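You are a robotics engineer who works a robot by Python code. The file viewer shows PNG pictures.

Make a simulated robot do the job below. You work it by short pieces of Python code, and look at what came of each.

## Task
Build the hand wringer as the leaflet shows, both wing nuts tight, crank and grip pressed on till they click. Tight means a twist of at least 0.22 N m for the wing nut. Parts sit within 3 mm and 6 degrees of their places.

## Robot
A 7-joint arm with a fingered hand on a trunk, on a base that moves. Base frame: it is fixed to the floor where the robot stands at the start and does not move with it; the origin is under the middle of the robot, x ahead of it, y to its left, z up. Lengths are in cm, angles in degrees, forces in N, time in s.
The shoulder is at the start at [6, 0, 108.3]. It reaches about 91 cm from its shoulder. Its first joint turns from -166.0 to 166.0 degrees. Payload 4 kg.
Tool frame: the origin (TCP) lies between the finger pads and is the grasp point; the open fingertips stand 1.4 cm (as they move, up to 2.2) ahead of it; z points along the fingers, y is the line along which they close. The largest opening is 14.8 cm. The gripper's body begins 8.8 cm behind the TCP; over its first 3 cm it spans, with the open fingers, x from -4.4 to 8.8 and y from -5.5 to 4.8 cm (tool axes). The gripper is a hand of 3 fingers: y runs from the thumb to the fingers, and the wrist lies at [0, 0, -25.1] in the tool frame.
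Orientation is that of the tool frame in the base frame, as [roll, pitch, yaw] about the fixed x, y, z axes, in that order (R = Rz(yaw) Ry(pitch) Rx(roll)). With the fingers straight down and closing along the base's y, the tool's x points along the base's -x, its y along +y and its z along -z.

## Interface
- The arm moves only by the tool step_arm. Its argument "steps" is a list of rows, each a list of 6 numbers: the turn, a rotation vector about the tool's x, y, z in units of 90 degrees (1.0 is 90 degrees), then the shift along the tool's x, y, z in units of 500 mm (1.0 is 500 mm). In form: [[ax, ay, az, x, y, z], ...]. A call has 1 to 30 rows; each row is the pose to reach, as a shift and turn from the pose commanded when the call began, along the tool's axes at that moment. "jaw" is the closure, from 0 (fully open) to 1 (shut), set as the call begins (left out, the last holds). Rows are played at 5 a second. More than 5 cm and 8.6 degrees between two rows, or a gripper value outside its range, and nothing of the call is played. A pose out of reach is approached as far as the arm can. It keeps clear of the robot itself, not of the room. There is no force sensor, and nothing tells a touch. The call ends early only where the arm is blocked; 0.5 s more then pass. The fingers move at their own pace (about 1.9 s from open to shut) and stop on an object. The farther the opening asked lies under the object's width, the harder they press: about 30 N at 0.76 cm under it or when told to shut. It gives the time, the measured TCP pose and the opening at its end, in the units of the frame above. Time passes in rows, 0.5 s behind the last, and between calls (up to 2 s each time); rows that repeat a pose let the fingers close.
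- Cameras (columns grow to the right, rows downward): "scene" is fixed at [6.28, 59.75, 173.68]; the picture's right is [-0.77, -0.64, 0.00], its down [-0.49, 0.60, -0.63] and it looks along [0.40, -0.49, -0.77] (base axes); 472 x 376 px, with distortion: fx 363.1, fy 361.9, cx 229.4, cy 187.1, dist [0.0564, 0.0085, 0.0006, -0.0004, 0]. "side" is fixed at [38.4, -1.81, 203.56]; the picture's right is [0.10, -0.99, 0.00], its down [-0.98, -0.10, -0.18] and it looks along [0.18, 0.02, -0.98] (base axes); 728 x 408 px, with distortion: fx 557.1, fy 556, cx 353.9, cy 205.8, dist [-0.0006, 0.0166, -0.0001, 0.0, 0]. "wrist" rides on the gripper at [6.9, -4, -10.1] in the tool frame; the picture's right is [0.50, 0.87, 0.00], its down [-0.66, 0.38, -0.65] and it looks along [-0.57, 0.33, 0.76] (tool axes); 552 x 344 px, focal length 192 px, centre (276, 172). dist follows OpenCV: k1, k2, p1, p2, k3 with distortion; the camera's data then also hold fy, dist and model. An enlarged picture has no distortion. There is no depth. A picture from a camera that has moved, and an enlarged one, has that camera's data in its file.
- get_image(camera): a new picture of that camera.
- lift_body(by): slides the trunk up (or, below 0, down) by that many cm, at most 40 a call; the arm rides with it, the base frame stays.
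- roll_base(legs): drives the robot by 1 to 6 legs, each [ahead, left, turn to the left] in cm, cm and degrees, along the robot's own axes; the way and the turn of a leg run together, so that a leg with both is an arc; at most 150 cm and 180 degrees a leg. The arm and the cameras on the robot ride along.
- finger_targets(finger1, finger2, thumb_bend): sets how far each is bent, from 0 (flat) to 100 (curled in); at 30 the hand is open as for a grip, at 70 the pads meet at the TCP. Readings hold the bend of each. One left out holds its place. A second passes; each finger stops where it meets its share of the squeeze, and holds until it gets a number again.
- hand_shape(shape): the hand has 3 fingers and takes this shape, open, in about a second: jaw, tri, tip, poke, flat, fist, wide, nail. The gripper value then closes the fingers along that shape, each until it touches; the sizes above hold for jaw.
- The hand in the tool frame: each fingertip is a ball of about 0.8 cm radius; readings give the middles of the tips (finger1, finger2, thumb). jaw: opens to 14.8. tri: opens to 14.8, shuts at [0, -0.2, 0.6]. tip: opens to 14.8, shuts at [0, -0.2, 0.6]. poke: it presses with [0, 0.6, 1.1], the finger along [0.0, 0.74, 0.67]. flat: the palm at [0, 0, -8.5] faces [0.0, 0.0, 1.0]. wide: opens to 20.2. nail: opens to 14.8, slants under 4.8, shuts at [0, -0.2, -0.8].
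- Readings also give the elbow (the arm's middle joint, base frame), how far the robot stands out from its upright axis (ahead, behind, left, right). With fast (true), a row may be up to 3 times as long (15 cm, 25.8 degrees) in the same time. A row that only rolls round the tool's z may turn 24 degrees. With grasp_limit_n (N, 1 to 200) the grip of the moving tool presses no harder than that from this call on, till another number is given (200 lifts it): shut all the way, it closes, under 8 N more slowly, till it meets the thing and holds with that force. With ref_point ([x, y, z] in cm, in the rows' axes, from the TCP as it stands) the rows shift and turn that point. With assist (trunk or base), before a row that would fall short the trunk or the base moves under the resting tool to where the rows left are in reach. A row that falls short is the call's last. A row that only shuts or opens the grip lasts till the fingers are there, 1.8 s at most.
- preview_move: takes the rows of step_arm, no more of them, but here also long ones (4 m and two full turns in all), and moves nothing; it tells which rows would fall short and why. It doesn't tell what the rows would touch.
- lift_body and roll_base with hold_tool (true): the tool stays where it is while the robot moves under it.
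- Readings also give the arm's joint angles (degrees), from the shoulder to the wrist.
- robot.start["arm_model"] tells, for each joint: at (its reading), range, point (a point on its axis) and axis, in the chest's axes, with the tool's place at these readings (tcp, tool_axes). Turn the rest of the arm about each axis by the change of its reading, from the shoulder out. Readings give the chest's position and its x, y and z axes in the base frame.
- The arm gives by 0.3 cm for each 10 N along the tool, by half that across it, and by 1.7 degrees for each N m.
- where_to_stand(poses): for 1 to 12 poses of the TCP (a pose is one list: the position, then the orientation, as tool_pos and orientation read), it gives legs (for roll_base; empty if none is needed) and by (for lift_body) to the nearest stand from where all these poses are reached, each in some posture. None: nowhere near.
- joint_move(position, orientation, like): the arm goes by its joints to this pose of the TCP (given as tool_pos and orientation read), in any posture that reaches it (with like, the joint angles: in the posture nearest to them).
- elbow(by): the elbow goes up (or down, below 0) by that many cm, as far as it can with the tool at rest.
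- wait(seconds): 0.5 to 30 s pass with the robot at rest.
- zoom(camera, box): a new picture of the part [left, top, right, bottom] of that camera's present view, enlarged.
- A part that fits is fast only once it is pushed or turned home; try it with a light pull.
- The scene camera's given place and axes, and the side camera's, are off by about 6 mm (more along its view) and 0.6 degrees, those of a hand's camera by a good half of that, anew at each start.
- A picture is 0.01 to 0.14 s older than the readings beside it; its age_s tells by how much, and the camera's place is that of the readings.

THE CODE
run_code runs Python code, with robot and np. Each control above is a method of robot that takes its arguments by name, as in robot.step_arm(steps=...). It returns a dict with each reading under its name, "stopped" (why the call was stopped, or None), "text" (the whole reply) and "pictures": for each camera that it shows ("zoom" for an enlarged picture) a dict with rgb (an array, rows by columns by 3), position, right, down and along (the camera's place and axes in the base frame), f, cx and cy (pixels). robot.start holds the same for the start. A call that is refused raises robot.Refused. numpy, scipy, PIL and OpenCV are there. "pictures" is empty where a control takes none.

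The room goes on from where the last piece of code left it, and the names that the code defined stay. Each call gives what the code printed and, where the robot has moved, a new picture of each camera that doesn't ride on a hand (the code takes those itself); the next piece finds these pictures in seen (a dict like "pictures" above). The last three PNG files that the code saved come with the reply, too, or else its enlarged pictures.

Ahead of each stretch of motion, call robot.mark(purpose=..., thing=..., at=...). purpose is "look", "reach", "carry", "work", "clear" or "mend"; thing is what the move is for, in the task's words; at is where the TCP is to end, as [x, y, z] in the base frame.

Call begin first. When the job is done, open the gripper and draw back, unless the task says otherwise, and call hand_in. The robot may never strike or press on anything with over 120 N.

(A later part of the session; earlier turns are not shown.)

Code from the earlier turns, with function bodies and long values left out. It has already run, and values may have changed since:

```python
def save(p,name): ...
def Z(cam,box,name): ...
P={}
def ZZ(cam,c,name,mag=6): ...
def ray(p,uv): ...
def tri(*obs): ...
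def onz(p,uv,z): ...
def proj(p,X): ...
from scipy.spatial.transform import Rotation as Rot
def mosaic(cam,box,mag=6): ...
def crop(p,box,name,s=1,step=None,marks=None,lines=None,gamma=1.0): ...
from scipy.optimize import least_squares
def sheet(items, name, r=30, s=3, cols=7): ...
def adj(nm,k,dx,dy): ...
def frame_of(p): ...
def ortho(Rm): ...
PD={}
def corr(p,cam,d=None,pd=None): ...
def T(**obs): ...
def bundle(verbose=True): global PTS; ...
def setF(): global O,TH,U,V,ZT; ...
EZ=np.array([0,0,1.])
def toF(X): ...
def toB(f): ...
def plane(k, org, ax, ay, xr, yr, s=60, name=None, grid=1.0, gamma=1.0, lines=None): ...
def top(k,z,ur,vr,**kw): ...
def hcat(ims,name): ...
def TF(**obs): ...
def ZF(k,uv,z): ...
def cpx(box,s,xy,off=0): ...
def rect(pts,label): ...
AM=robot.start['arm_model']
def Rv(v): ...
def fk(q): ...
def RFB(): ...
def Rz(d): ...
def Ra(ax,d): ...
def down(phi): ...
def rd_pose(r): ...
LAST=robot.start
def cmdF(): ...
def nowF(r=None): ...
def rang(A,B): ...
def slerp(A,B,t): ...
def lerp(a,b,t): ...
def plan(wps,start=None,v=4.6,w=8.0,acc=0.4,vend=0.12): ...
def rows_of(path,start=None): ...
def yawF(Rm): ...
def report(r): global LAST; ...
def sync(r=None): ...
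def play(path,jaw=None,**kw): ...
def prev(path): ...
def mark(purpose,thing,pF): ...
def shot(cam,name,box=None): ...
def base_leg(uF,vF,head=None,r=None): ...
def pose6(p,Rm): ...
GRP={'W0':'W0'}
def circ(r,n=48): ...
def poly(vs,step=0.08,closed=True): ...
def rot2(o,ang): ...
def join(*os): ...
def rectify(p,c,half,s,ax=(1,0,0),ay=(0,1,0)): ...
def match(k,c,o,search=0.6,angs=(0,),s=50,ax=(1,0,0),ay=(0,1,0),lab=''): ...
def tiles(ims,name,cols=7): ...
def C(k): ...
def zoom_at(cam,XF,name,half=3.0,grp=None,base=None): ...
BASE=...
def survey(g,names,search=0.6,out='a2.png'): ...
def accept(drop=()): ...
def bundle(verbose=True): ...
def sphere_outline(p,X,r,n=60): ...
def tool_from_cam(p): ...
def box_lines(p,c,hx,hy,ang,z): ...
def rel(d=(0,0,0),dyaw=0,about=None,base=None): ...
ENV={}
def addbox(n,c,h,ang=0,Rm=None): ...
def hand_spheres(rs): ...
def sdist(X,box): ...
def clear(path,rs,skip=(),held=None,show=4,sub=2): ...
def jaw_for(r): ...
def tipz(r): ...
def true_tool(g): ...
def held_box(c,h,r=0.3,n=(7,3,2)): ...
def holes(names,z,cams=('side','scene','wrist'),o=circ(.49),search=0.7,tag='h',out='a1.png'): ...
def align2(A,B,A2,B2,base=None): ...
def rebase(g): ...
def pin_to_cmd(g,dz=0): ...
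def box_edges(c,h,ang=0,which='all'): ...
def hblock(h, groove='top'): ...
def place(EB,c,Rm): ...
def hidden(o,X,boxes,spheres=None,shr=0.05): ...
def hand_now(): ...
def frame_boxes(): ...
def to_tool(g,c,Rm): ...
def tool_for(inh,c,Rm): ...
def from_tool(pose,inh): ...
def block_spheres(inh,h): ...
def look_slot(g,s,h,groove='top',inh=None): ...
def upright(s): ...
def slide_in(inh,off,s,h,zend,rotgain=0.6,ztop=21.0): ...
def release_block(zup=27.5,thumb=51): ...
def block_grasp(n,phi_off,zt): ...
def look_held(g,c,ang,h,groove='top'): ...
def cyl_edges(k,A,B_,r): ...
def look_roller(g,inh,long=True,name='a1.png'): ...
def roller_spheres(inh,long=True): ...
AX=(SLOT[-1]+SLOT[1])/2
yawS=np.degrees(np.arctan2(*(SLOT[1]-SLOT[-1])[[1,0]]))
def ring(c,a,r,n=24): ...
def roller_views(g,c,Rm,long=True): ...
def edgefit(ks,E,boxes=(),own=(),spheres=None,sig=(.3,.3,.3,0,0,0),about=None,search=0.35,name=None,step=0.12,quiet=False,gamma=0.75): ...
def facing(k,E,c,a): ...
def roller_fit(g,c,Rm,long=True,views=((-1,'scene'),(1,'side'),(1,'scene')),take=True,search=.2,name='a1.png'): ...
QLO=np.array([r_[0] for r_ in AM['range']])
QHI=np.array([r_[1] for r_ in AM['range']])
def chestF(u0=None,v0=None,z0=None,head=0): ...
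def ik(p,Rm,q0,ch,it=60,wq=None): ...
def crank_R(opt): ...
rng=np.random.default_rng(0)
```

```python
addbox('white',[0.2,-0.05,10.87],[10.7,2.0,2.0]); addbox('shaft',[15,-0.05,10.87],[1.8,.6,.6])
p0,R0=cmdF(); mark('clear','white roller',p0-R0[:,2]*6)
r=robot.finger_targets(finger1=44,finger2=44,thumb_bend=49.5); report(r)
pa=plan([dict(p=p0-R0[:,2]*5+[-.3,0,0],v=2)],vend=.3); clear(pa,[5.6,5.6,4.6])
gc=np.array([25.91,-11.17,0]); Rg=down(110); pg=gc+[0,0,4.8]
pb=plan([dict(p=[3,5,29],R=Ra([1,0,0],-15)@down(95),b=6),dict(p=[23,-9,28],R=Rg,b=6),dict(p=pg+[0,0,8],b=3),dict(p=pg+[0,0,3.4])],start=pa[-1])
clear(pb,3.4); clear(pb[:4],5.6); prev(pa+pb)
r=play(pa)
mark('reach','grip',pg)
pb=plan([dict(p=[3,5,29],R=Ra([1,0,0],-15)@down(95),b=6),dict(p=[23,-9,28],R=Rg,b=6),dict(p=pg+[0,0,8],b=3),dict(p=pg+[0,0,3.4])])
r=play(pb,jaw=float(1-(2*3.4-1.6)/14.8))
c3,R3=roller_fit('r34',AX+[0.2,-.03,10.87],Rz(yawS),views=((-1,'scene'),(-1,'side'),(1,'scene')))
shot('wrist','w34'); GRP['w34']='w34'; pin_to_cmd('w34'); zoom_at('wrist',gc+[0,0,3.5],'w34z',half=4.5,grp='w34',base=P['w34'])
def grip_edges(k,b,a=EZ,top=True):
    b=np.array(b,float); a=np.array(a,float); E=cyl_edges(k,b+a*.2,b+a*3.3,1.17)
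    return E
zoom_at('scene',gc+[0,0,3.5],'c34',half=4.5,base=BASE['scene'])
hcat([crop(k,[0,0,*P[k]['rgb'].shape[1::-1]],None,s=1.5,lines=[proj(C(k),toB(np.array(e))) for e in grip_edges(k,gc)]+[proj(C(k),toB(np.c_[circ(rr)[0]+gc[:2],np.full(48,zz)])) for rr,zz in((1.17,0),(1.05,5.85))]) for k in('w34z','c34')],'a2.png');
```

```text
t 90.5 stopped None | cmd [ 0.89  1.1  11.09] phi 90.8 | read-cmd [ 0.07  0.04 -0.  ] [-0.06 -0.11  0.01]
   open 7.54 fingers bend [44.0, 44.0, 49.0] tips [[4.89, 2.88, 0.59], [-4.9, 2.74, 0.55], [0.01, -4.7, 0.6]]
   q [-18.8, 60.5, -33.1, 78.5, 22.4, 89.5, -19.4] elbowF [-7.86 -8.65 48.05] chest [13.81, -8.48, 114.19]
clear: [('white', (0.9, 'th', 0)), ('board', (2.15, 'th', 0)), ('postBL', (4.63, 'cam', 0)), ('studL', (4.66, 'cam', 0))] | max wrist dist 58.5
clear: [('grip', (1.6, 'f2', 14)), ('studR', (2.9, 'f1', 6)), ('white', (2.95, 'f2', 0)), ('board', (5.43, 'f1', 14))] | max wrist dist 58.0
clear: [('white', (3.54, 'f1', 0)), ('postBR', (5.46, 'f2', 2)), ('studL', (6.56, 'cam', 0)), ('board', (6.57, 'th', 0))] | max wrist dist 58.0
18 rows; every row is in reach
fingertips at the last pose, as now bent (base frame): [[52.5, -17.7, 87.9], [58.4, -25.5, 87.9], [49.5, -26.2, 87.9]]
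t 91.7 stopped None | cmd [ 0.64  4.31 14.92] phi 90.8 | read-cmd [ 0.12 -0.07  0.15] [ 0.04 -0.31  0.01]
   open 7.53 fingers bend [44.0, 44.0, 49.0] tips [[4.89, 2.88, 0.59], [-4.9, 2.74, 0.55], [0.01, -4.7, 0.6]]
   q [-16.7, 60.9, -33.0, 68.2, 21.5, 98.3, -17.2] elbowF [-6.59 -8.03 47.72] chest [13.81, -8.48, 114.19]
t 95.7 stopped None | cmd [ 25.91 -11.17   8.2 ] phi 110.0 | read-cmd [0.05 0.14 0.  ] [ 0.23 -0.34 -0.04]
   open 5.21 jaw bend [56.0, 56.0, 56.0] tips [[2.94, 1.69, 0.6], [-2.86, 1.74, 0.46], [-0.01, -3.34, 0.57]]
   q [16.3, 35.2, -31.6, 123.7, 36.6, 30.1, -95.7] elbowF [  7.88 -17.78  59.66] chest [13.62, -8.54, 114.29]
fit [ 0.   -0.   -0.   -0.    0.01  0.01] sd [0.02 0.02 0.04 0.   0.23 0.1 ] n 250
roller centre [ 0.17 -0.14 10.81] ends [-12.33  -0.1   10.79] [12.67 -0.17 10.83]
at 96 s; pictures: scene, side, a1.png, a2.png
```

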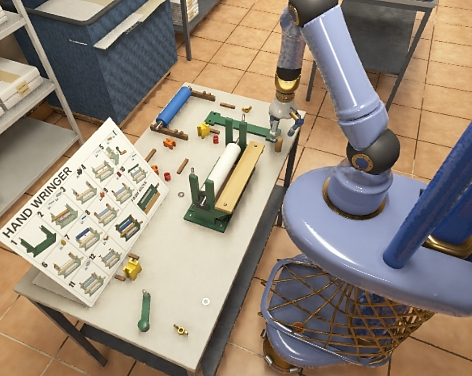

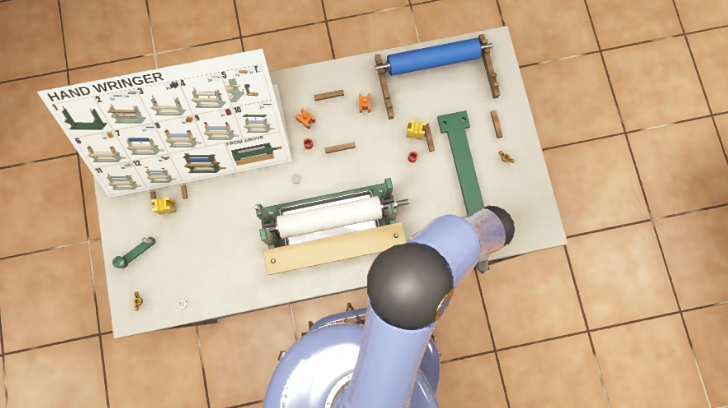

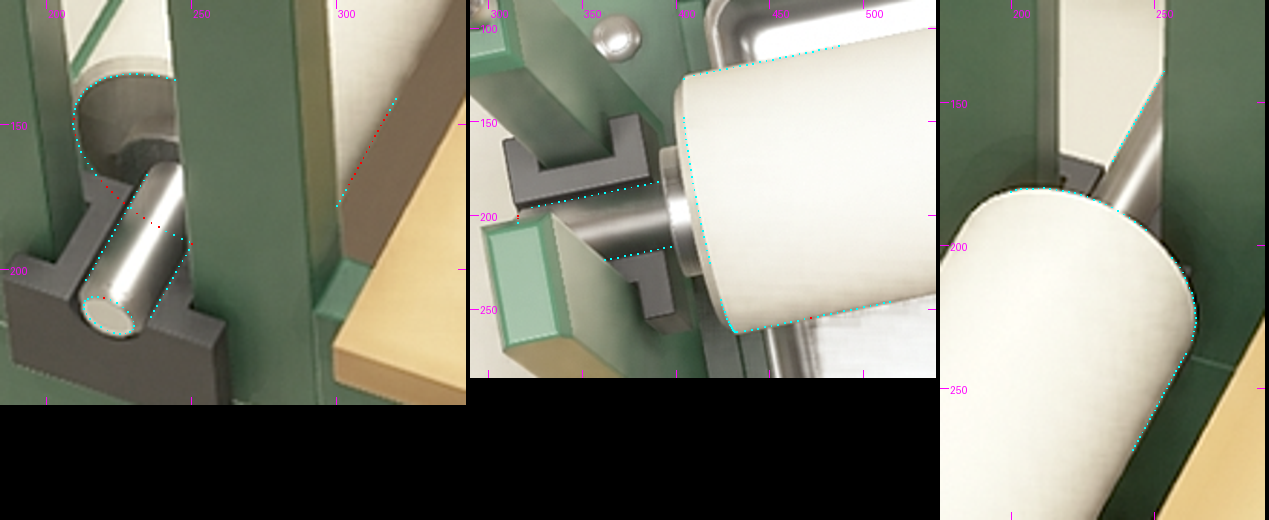

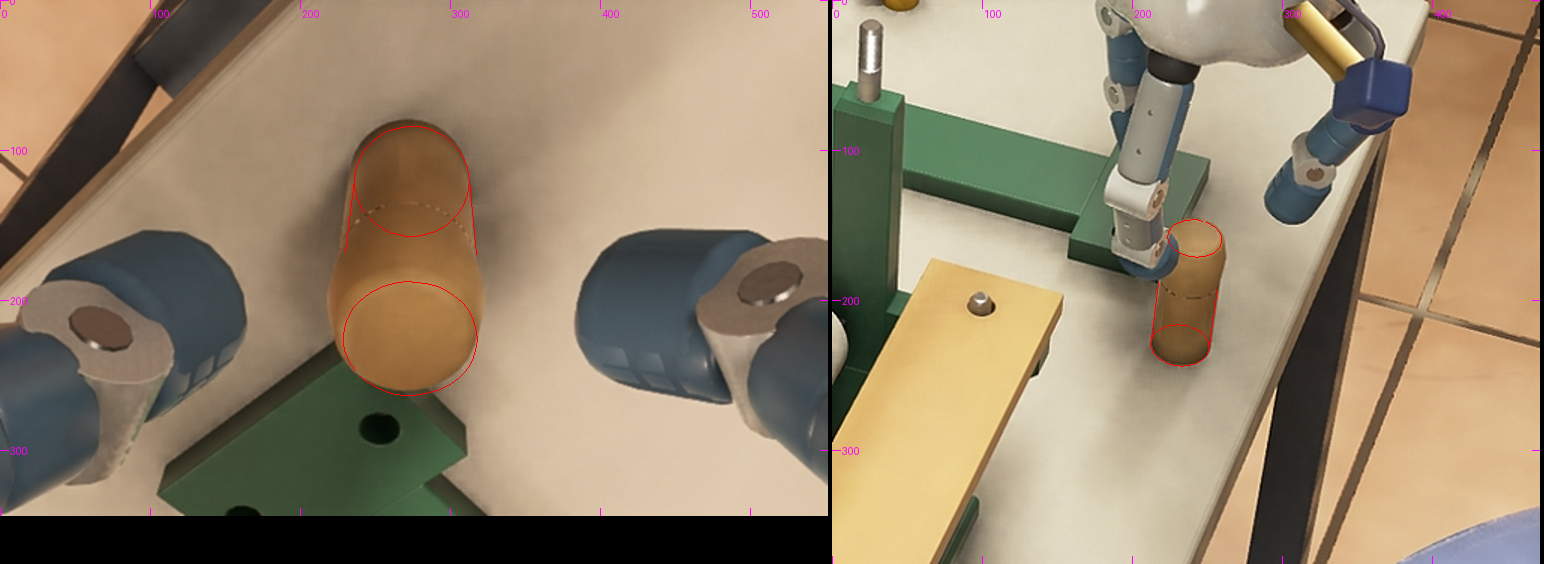

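```python
pg=gc+[-0.05,-0.09,5.05]
r=play(plan([dict(p=pg,v=1.3)]))
r=play([cmdF()],jaw=1.0,grasp_limit_n=25)
def circ3(c,a,r,n=32):
    a=np.array(a,float); e1=np.cross(a,[1,0,0] if abs(a[0])<.8 else [0,1,0]); e1/=np.linalg.norm(e1); e2=np.cross(a,e1); t=np.linspace(0,2*np.pi,n+1); Q=np.array(c)+r*(np.cos(t)[:,None]*e1+np.sin(t)[:,None]*e2); return list(zip(Q[:-1],Q[1:]))
def away(k,E,c,a): 
    f=facing(k,E,c,a); ids={id(e[0]) for e in f}; return [e for e in E if id(e[0]) not in ids]
def grip_model(k,b,a):
    return cyl_edges(k,b+a*.15,b+a*3.2,1.17)+facing(k,circ3(b,a,1.15),b,a)+facing(k,circ3(b+a*3.3,a,1.17),b,a)+away(k,circ3(b+a*5.75,a,1.08),b,a)
def grip_fit(g,b,a=EZ,cams=('wrist','scene'),name='a1.png',sig=(.3,.3,.15,2,2,0),search=.2):
    shot('wrist',g); GRP[g]=g; pin_to_cmd(g); b=np.array(b,float); out={}
    for cam in cams: zoom_at(cam,b+a*2.5,g+cam,half=4.5,grp=g if cam=='wrist' else None,base=P[g] if cam=='wrist' else BASE[cam])
    for rep in range(2):
        E={g+cam:grip_model(g+cam,b,a) for cam in cams}
        x=edgefit(list(E),E,spheres=hand_now(),sig=sig,about=b+a*3,search=search if rep==0 else .08,name=name if rep else None,quiet=not rep,step=.1)
        Rr=Rv(np.radians(x[3:])); b=b+a*3+x[:3]-Rr@a*3; a=Rr@a
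    print('grip bottom',b,'axis',(a*57.3).round(2)[:2]); return b,a
b,a=grip_fit('w35',gc+[-.05,-.09,0])
```

```text
t 96.7 stopped None | cmd [ 25.86 -11.26   5.05] phi 110.0 | read-cmd [0.18 0.08 0.05] [ 0.14 -0.38 -0.24]
   open 5.21 jaw bend [56.0, 56.0, 56.0] tips [[2.94, 1.69, 0.6], [-2.86, 1.74, 0.46], [-0.01, -3.34, 0.57]]
   q [20.4, 39.3, -26.6, 123.4, 40.3, 25.7, -99.0] elbowF [  9.81 -16.7   58.06] chest [13.62, -8.54, 114.29]
t 98.4 stopped None | cmd [ 25.86 -11.26   5.05] phi 110.0 | read-cmd [0.17 0.08 0.05] [ 0.04 -0.41  0.06]
   open 1.94 jaw bend [64.0, 65.0, 65.0] tips [[1.59, 0.9, 0.51], [-1.65, 0.92, 0.53], [0.02, -1.47, 0.66]]
   q [20.5, 39.2, -26.5, 123.5, 40.3, 25.6, -99.1] elbowF [  9.81 -16.7   58.06] chest [13.62, -8.54, 114.29]
fit [ 0.01  0.04 -0.01 -0.39 -0.13  0.  ] sd [0.06 0.04 0.07 0.86 1.05 0.  ] n 122
grip bottom [ 25.92 -11.09   0.06] axis [0.44 1.94]
at 98 s; pictures: scene, side, a1.png
```

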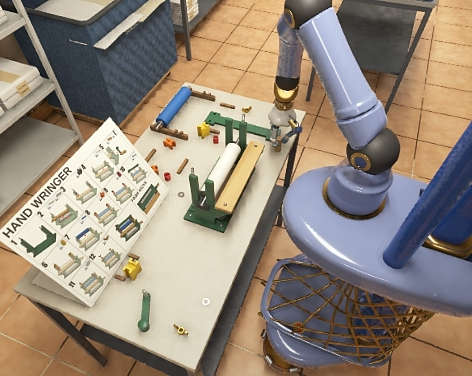

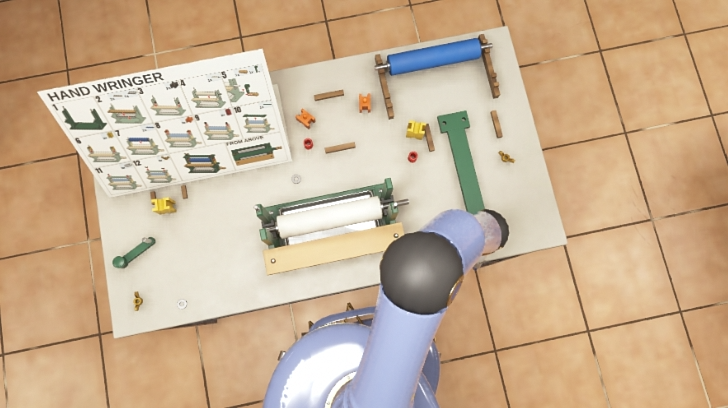

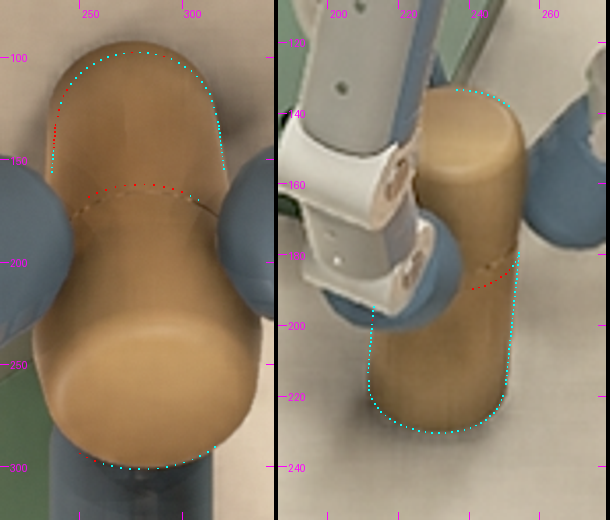

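```python
ENV.pop('grip'); pin=toF(PTS['crpin']); hub=toF(PTS['crhub']); al=np.degrees(np.arctan2(*(pin-hub)[[1,0]])); print(pin,hub,al)
Rh=down(al+120); ph=np.array([pin[0],pin[1],10.1]); mark('carry','grip',ph-[0,0,4.1])
p0=cmdF()[0]; hs=np.array([[0,0,z,1.2] for z in(0,1.3,2.6,3.85)])
path=plan([dict(p=p0+[0,0,5],b=2.5,v=3),dict(p=[20,-6,32],R=down(115),b=7),dict(p=[-24,-1,32],R=down(138),b=9),dict(p=ph+[0,0,6],R=Rh,b=3),dict(p=ph,v=2)])
clear(path[1:],1.8,held=hs); prev(path+[(ph-[0,0,5],Rh)])
r=play(path)
b,a=grip_fit('w36',ph-[0,0,5.0])
hcat([crop(k,[0,0,*P[k]['rgb'].shape[1::-1]],None,s=1.5,marks=[proj(C(k),toB(pin)),proj(C(k),toB(hub))],lines=[proj(C(k),toB(np.array(e))) for e in cyl_edges(k,[pin[0],pin[1],.85],[pin[0],pin[1],4.1],.48)]) for k in('w36wrist','w36scene')],'a2.png');
```

```text
[-39.92   4.35   4.43] [-46.73   0.93   2.31] 26.671933440333607
clear: [('crpin', (0.65, 'held', 23)), ('crank', (2.75, 'held', 23)), ('studR', (3.62, 'held', 6)), ('table', (4.47, 'held', 0))] | max wrist dist 58.5
26 rows; every row is in reach
fingertips at the last pose, as now bent (base frame): [[46.8, 45.4, 84.6], [49.9, 44.5, 84.5], [47.7, 42.7, 84.5]]
t 103.9 stopped None | cmd [-39.92   4.35  10.1 ] phi 146.7 | read-cmd [ 0.04  0.26 -0.26] [ 0.   -0.36  0.08]
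   open 2.04 jaw bend [65.0, 65.0, 65.0] tips [[1.59, 0.9, 0.51], [-1.48, 0.91, 0.48], [-0.02, -1.39, 0.54]]
   q [-49.7, 56.2, -11.9, 68.5, 11.5, 56.7, -20.3] elbowF [-22.18 -18.46  49.67] chest [13.61, -8.52, 114.33]
fit [-0.01  0.    0.    0.02 -0.29 -0.  ] sd [0.07 0.07 0.11 1.08 1.47 0.  ] n 76
grip bottom [-39.99   4.54   5.13] axis [-0.73 -0.76]
at 104 s; pictures: scene, side, a1.png, a2.png
```

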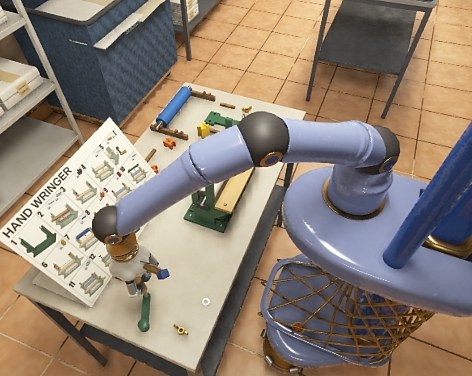

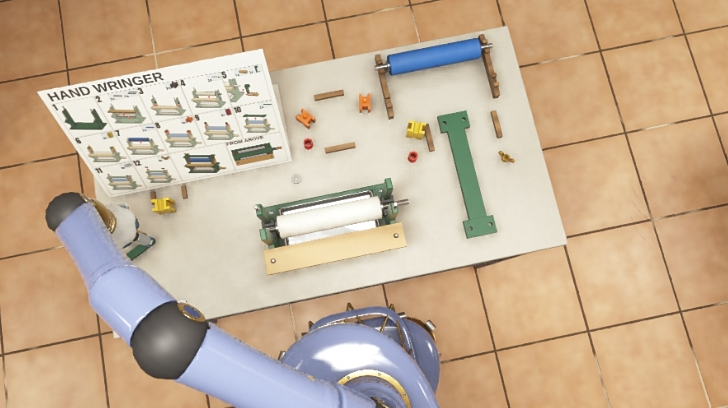

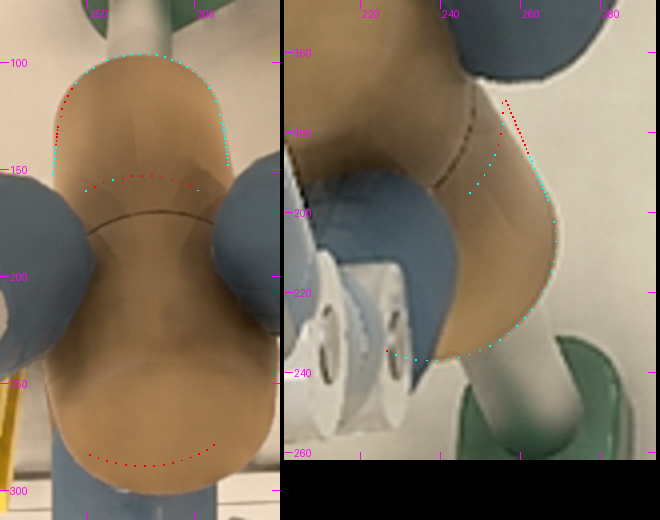

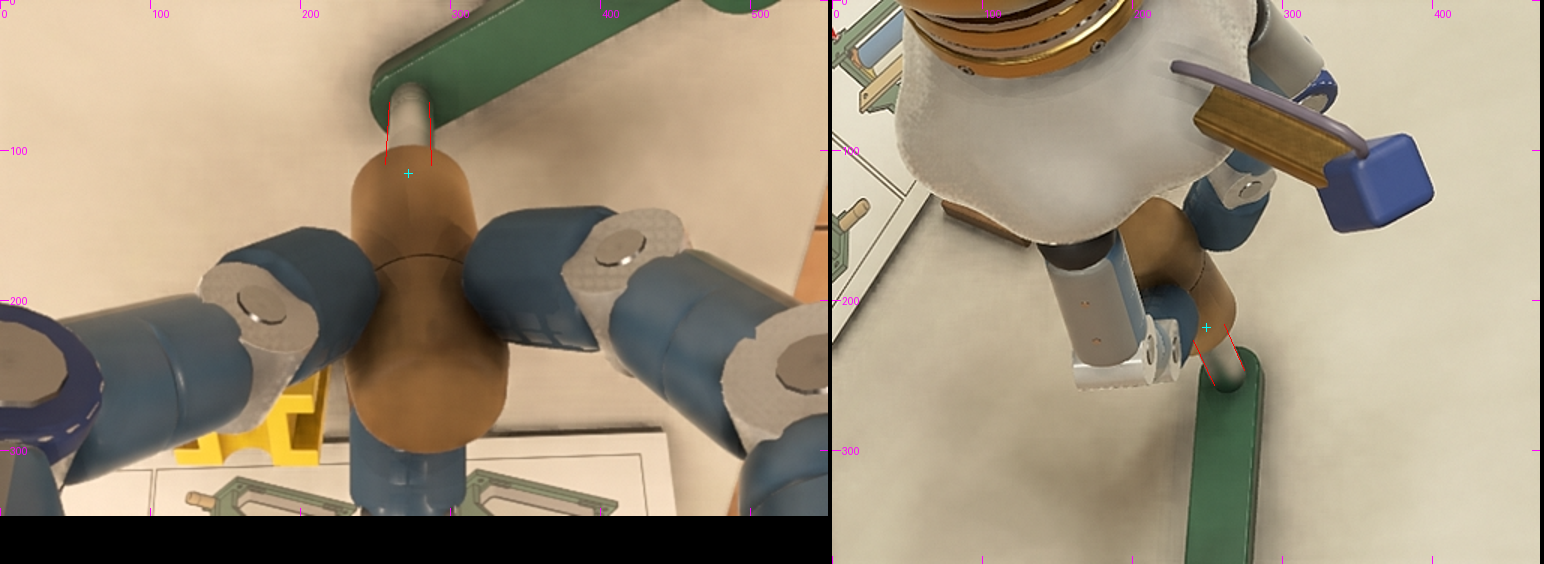

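```python
def grip_model(k,b,a,zr=3.45,r0=1.19,zt=5.8,rt=1.1):
    return cyl_edges(k,b+a*.15,b+a*3.2,r0)+facing(k,circ3(b,a,r0),b,a)+facing(k,circ3(b+a*zr,a,r0),b,a)+away(k,circ3(b+a*zt,a,rt),b,a)+cyl_edges(k,b+a*4.5,b+a*5.0,1.27)
ks=['S0','C0','W0']; gb=np.array([25.91,-11.17,0.])
x=edgefit(ks,{k:grip_model(k,gb,EZ) for k in ks},sig=(.2,.2,0,0,0,0),search=.08,name='a1.png',step=.08)
for k in ks:
    g2=gb+x[:3]; print(k,'ring',edgefit([k],facing(k,circ3(g2+EZ*3.45,EZ,1.19),g2,EZ),sig=(0,0,.3,0,0,0),search=.1,quiet=True)[2].round(2),'top',edgefit([k],away(k,circ3(g2+EZ*5.8,EZ,1.1),g2,EZ),sig=(0,0,.3,0,0,0),search=.1,quiet=True)[2].round(2),'bot',edgefit([k],facing(k,circ3(g2,EZ,1.19),g2,EZ),sig=(0,0,.3,0,0,0),search=.1,quiet=True)[2].round(2))
zoom_at('side',ph-[0,0,4],'w36side',half=4,base=BASE['side']); 
def grip_refit(ks,b,a,name='a2.png',search=.15):
    b=np.array(b,float); a=np.array(a,float)/np.linalg.norm(a)
    for rep in range(3):
        E={k:grip_model(k,b,a) for k in ks}
        x=edgefit(ks,E,spheres=hand_now()*[1,1,1,.9],sig=(.3,.3,.2,4,4,0),about=b+a*3,search=search if rep==0 else .07,name=name if rep==2 else None,quiet=rep<2,step=.08)
        Rr=Rv(np.radians(x[3:])); b=b+a*3+x[:3]-Rr@a*3; a=Rr@a
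    print('grip bottom',b,'axis',(a*57.3).round(2)[:2]); return b,a
b,a=grip_refit(['w36wrist','w36scene'],[-39.99,4.5,5.1],[-.01,.06,1])
crop('w36side',[200,50,530,360],'a3.png',s=2.5,lines=[proj(C('w36side'),toB(np.array(e))) for e in grip_model('w36side',b,a)]);
```

```text
fit [ 0.06 -0.05  0.   -0.   -0.   -0.  ] sd [0.02 0.01 0.   0.   0.   0.  ] n 380
S0 ring 0.02 top -0.05 bot 0.04
C0 ring 0.12 top 0.02 bot 0.02
W0 ring 0.16 top 0.07 bot 0.07
fit [-0.    0.   -0.   -0.01 -0.03 -0.  ] sd [0.04 0.05 0.08 0.84 0.84 0.  ] n 133
grip bottom [-39.96   4.55   5.13] axis [-3.05  4.34]
at 104 s; pictures: a1.png, a2.png, a3.png
```

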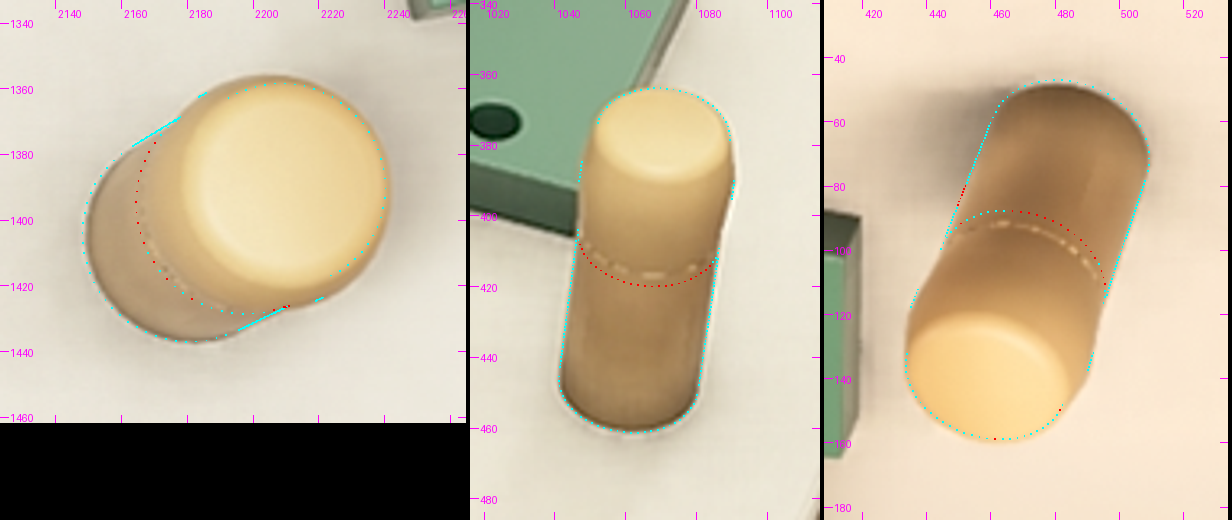

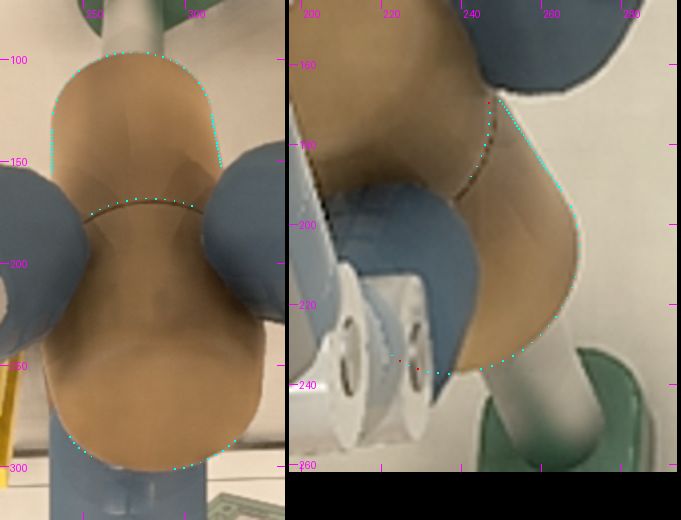

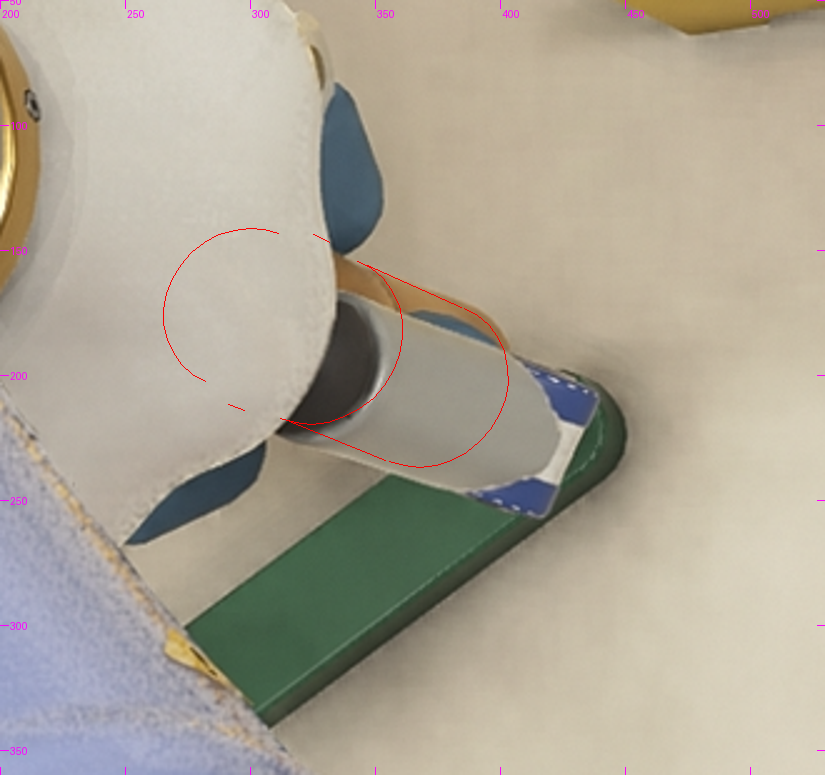

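```python
def grip_model(k,b,a,zr=3.7,r0=1.165,zt=5.83,rt=1.1):
    return cyl_edges(k,b+a*.15,b+a*3.4,r0)+facing(k,circ3(b,a,r0),b,a)+facing(k,circ3(b+a*zr,a,r0),b,a)+away(k,circ3(b+a*zt,a,rt),b,a)+cyl_edges(k,b+a*4.5,b+a*5.0,1.27)
def crank_model(k,h0,Rm,grip=False,W=.87,T_=.85,RH=1.28,LH=2.2):
    # h0: middle of the hub's bored face; Rm: x hub->pin, z out of the bored face toward the cap
    f=lambda *v:h0+Rm@np.array(v,float); a=Rm[:,2]; o=Rm.T@(toF(C(k)['position'])-h0); E=[]
    for s in(-1,1):
        E.append((f(1.1,s*W,T_),f(7.6,s*W,T_)))
        if s*o[1]>W: E.append((f(1.1,s*W,0),f(7.6,s*W,0)))
    t=np.linspace(-np.pi/2,np.pi/2,13); Q=[f(7.62+W*np.cos(q),W*np.sin(q),T_) for q in t]
    if not grip: E+=list(zip(Q[:-1],Q[1:]))+cyl_edges(k,f(7.62,0,1),f(7.62,0,4.0),.48)
    else: E+=grip_model(k,f(7.62,0,T_+.02),a)
    E+=cyl_edges(k,f(0,0,.1),f(0,0,LH-.1),RH)+away(k,circ3(f(0,0,LH),a,RH),h0,a)+[e for e in facing(k,circ3(h0,a,RH),h0,a) if (e[0]-h0)@Rm[:,0]<.8]
    return E
h0=np.array([hub[0],hub[1],0]); Rc=Rz(al)
x=edgefit(['S0','C0','w2c'],{k:crank_model(k,h0,Rc) for k in['S0','C0','w2c']},sig=(.2,.2,.1,0,0,1),about=h0,search=.08,name='a1.png')
h0=h0+x[:3]*[1,1,0]; Rc=Rz(x[5])@Rc; print(h0,h0+Rc[:,0]*7.62)
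gs=np.array([list(b+a*z)+[1.15] for z in(1,2,3,4,5)])
y=edgefit(['w36'],crank_model('w36',h0,Rc),spheres=np.vstack([hand_now(),gs]),sig=(.3,.3,.2,0,0,0),search=.2,name='a2.png')
PD['w36'][:3]-=RFB()@y[:3]; print('true tool - cmd',true_tool('w36')[0]-cmdF()[0])
b,a=grip_refit(['w36wrist','w36scene','w36side'],b,a,name='a3.png',search=.1)
```

```text
fit [-0.02  0.01 -0.01 -0.   -0.   -0.23] sd [0.02 0.01 0.02 0.   0.   0.17] n 620
[-46.74   0.94   0.  ] [-39.92   4.33   0.  ]
fit [-0.08 -0.1   0.19 -0.    0.   -0.  ] sd [0.04 0.04 0.13 0.   0.   0.  ] n 258
true tool - cmd [ 0.08  0.1  -0.19]
fit [-0.  0. -0. -0. -0. -0.] sd [0.03 0.03 0.06 0.71 0.86 0.  ] n 164
grip bottom [-39.88   4.6    5.01] axis [-3.79  2.72]
at 104 s; pictures: a1.png, a2.png, a3.png
```

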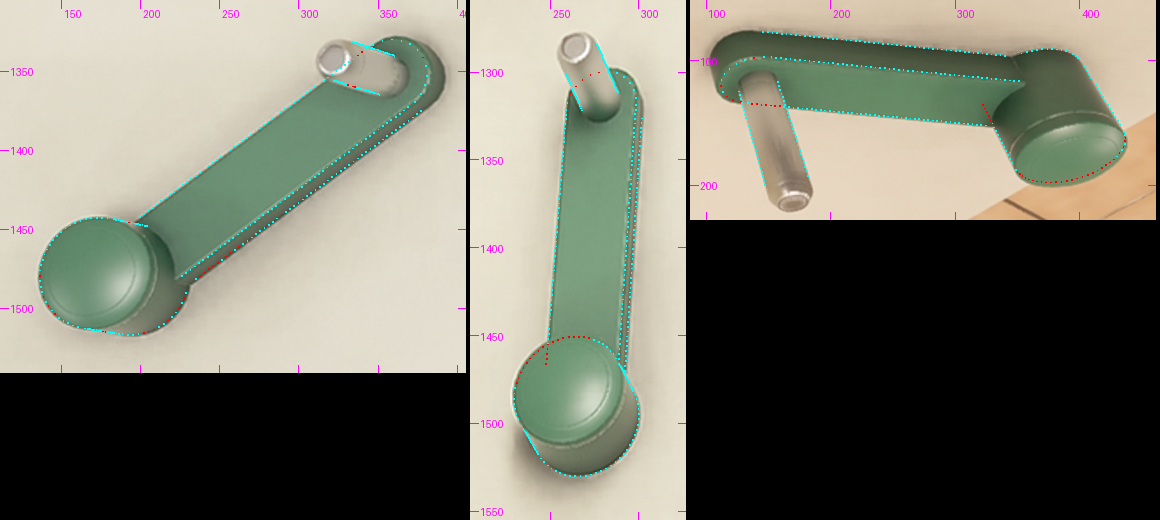

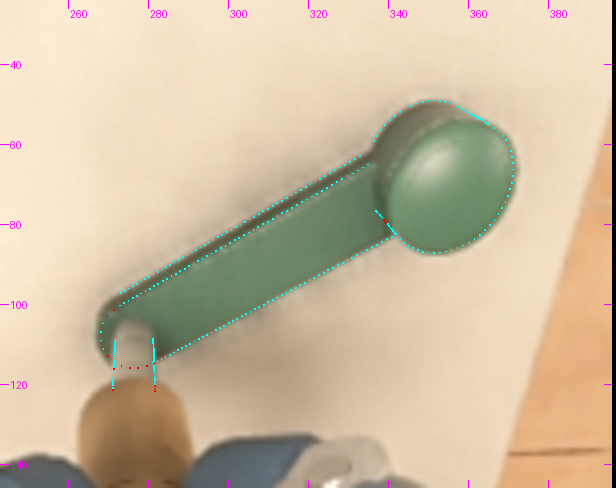

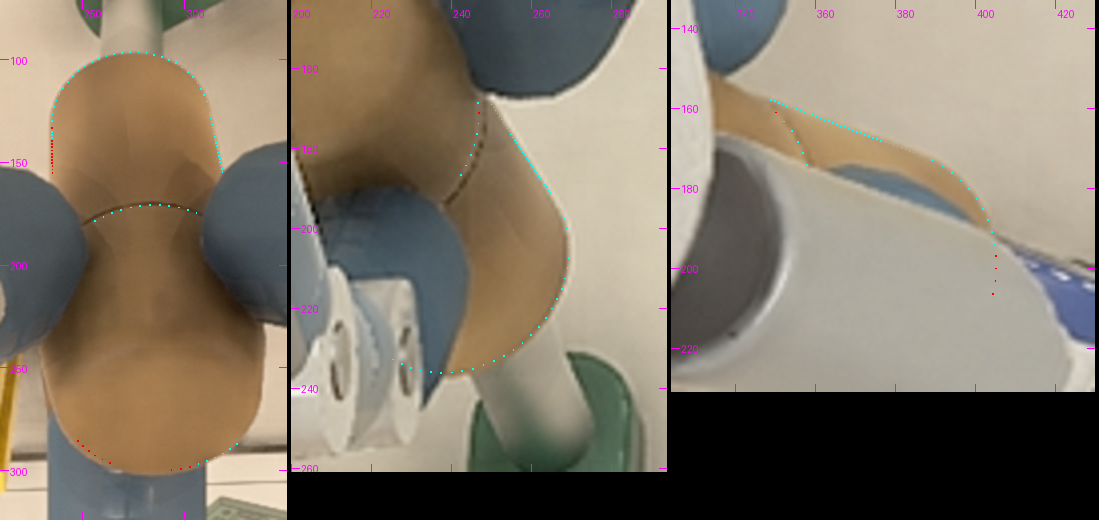

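```python
pin=np.array([-39.92,4.33,4.43])
w=align2(b,b+a*5,[pin[0],pin[1],4.65],[pin[0],pin[1],9.65]); w['v']=.5
r=play(plan([w]))
def look_grip(g,b,a):
    shot('wrist',g); GRP[g]=g; pin_to_cmd(g); gs=np.array([list(b+a*z)+[1.15] for z in(1,2,3,4,5)])
    y=edgefit([g],crank_model(g,h0,Rc),spheres=np.vstack([hand_now(),gs]),sig=(.3,.3,.2,0,0,0),search=.2,name='a2.png'); PD[g][:3]-=RFB()@y[:3]
    for cam in('wrist','scene','side'): zoom_at(cam,b+a*2.5,g+cam,half=4.5,grp=g if cam=='wrist' else None,base=P[g] if cam=='wrist' else BASE[cam])
    return grip_refit([g+'wrist',g+'scene',g+'side'],b,a,name='a3.png',search=.12)
b,a=look_grip('w37',np.array([pin[0],pin[1],4.65]),EZ)
```

```text
t 104.8 stopped None | cmd [-39.62   3.84   9.72] phi 146.7 | read-cmd [ 0.03  0.36 -0.28] [ 0.39 -0.33 -0.01]
   open 2.06 jaw bend [65.0, 65.0, 65.0] tips [[1.59, 0.9, 0.51], [-1.48, 0.91, 0.48], [-0.05, -1.41, 0.38]]
   q [-49.7, 52.0, -11.0, 77.9, 12.5, 46.6, -22.1] elbowF [-21.35 -19.07  51.87] chest [13.6, -8.52, 114.33]
fit [-0.13 -0.11  0.18 -0.    0.   -0.  ] sd [0.05 0.04 0.12 0.   0.   0.  ] n 254
fit [ 0.    0.   -0.    0.02  0.04  0.  ] sd [0.04 0.05 0.07 0.85 0.92 0.  ] n 124
grip bottom [-39.84   4.32   4.69] axis [0.25 0.12]
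at 105 s; pictures: scene, side, a2.png, a3.png
```

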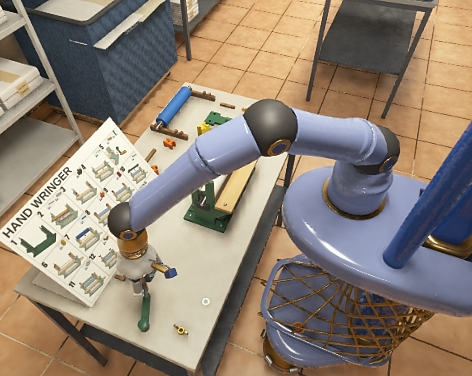

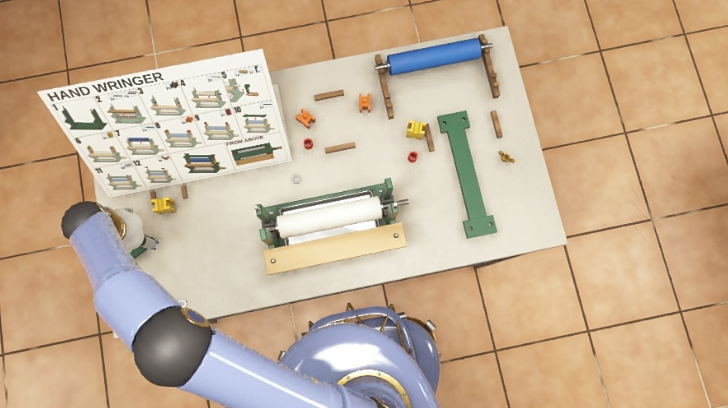

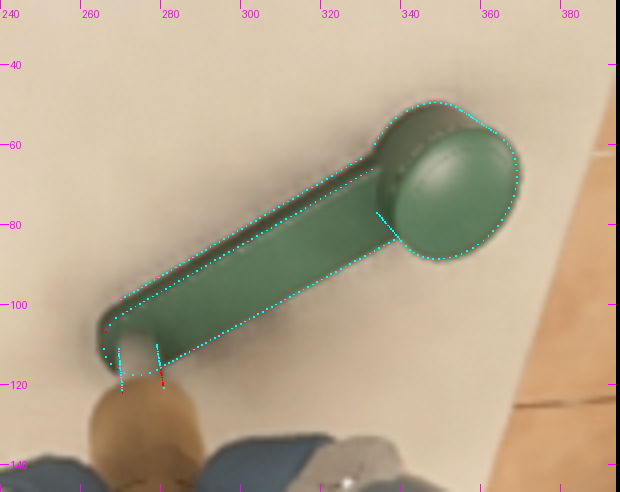

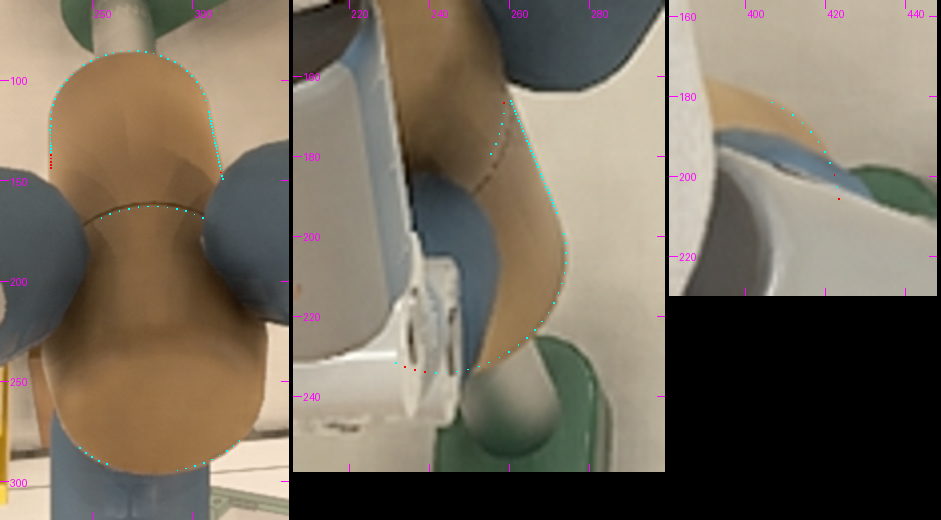

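```python
mark('work','grip',cmdF()[0]-[0,0,4.2])
w=rel((-0.07,0.01,-0.2)); w['v']=.3; w['b']=.05
r=play(plan([w,dict(p=w['p']+[0,0,-.8],v=.4,b=.1),dict(p=w['p']+[0,0,-3.6],v=.8)]))
b,a=look_grip('w38',np.array([pin[0],pin[1],1.2]),EZ)
hcat([crop(k,[0,0,*P[k]['rgb'].shape[1::-1]],None,s=1.5) for k in('w38wrist','w38scene')],'a1.png');
```

```text
t 106.7 stopped None | cmd [-39.69   3.85   5.92] phi 146.7 | read-cmd [ 0.17  0.35 -0.1 ] [ 0.33 -0.42 -0.01]
   open 2.06 jaw bend [65.0, 65.0, 65.0] tips [[1.59, 0.9, 0.51], [-1.48, 0.91, 0.48], [-0.05, -1.41, 0.38]]
   q [-49.2, 56.0, -10.1, 77.3, 12.8, 43.2, -22.2] elbowF [-22.26 -18.6   49.79] chest [13.61, -8.54, 114.34]
fit [-0.13 -0.13  0.1  -0.    0.   -0.  ] sd [0.08 0.05 0.15 0.   0.   0.  ] n 207
fit [ 0.    0.01 -0.01 -0.05 -0.05  0.  ] sd [0.03 0.05 0.07 0.82 0.87 0.  ] n 116
grip bottom [-39.93   4.28   1.02] axis [0.51 0.69]
at 107 s; pictures: scene, side, a2.png, a3.png, a1.png
```

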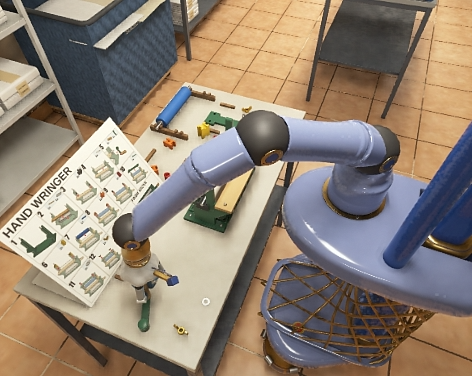

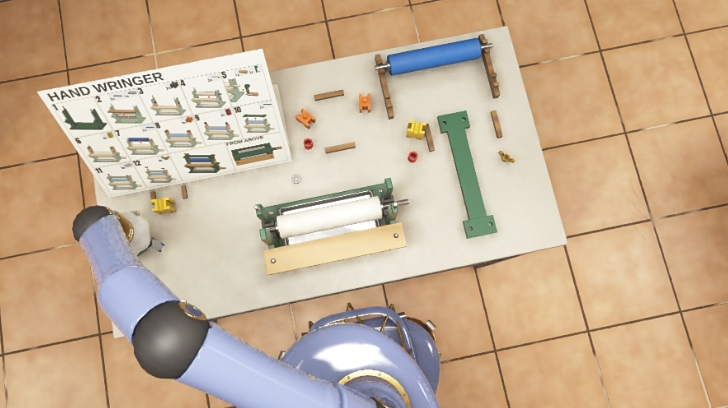

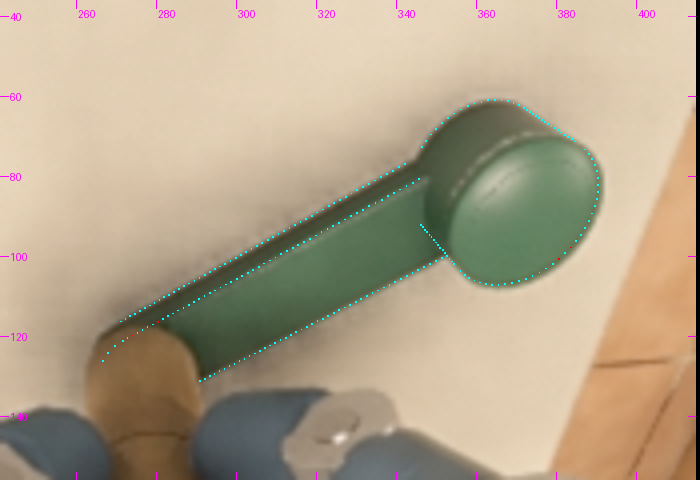

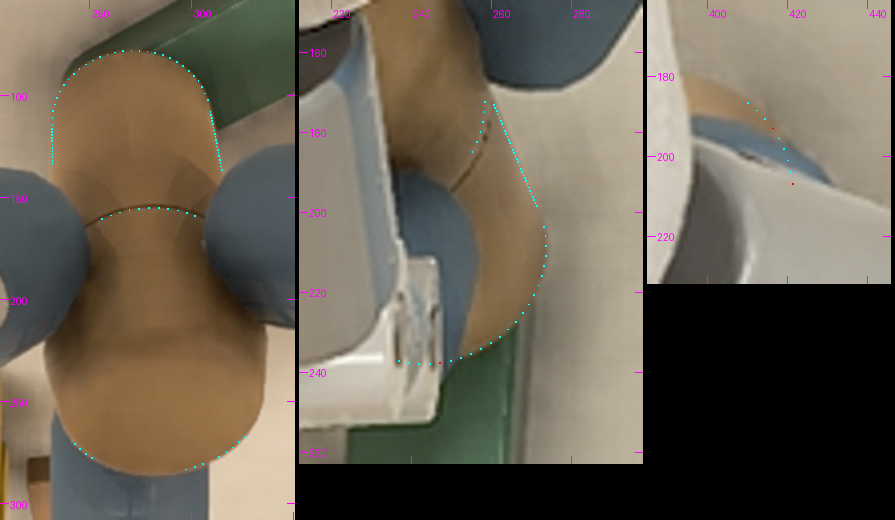

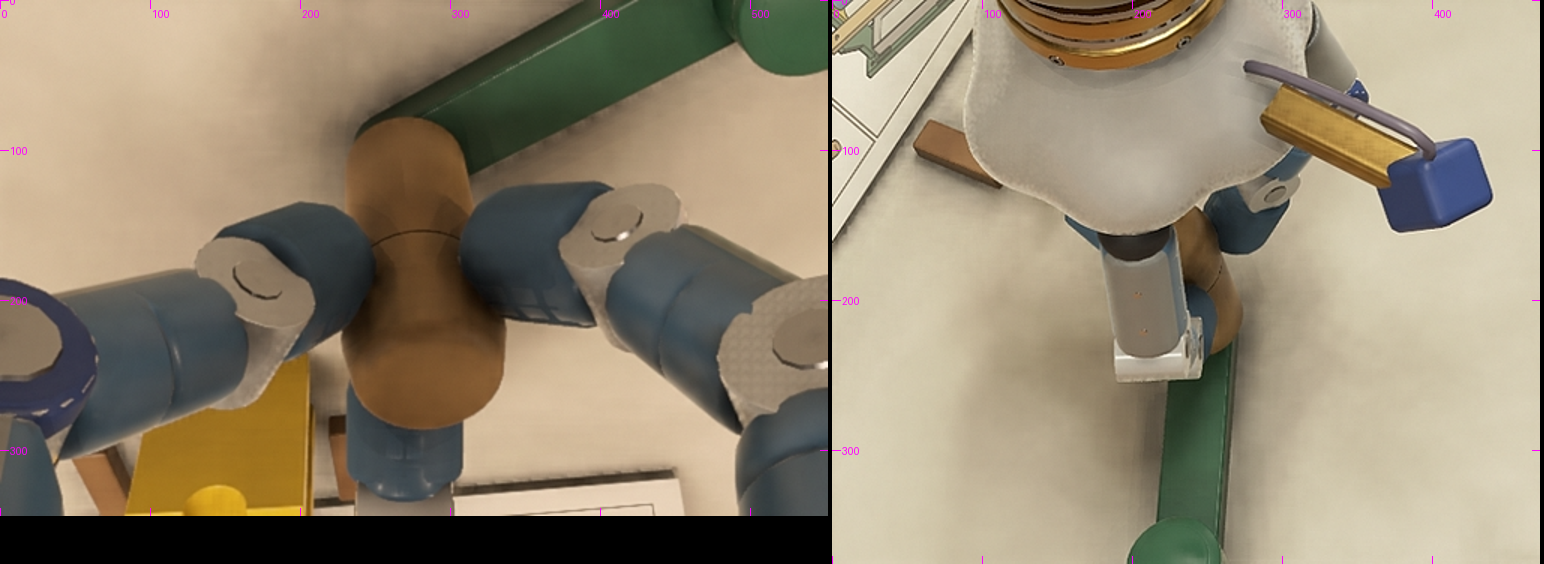

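```python
z_before=cmdF()[0][2]
r=play(plan([dict(p=cmdF()[0]+[0,0,-1.1],v=.3)]))
b,a=look_grip('w39',np.array([pin[0],pin[1],0.9]),EZ)
hcat([crop(k,[120,40,420,330],None,s=2.2) for k in('w38wrist','w39wrist')],'a1.png');
```

```text
t 107.6 stopped None | cmd [-39.69   3.85   4.82] phi 146.7 | read-cmd [0.01 0.17 0.74] [ 0.42 -0.11  0.09]
   open 2.18 jaw bend [65.0, 65.0, 65.0] tips [[1.63, 0.86, 0.39], [-1.48, 0.91, 0.48], [-0.07, -1.28, 0.39]]
   q [-48.9, 56.4, -9.8, 77.0, 12.9, 42.9, -22.3] elbowF [-22.19 -18.07  49.93] chest [13.48, -8.77, 114.36]
fit [-0.1  -0.17  0.04 -0.   -0.    0.  ] sd [0.09 0.06 0.16 0.   0.   0.  ] n 124
fit [ 0.    0.01 -0.01 -0.16  0.03 -0.  ] sd [0.04 0.07 0.09 1.29 0.99 0.  ] n 56
grip bottom [-39.96   4.27   0.86] axis [0.53 1.3 ]
at 108 s; pictures: scene, side, a2.png, a3.png, a1.png
```

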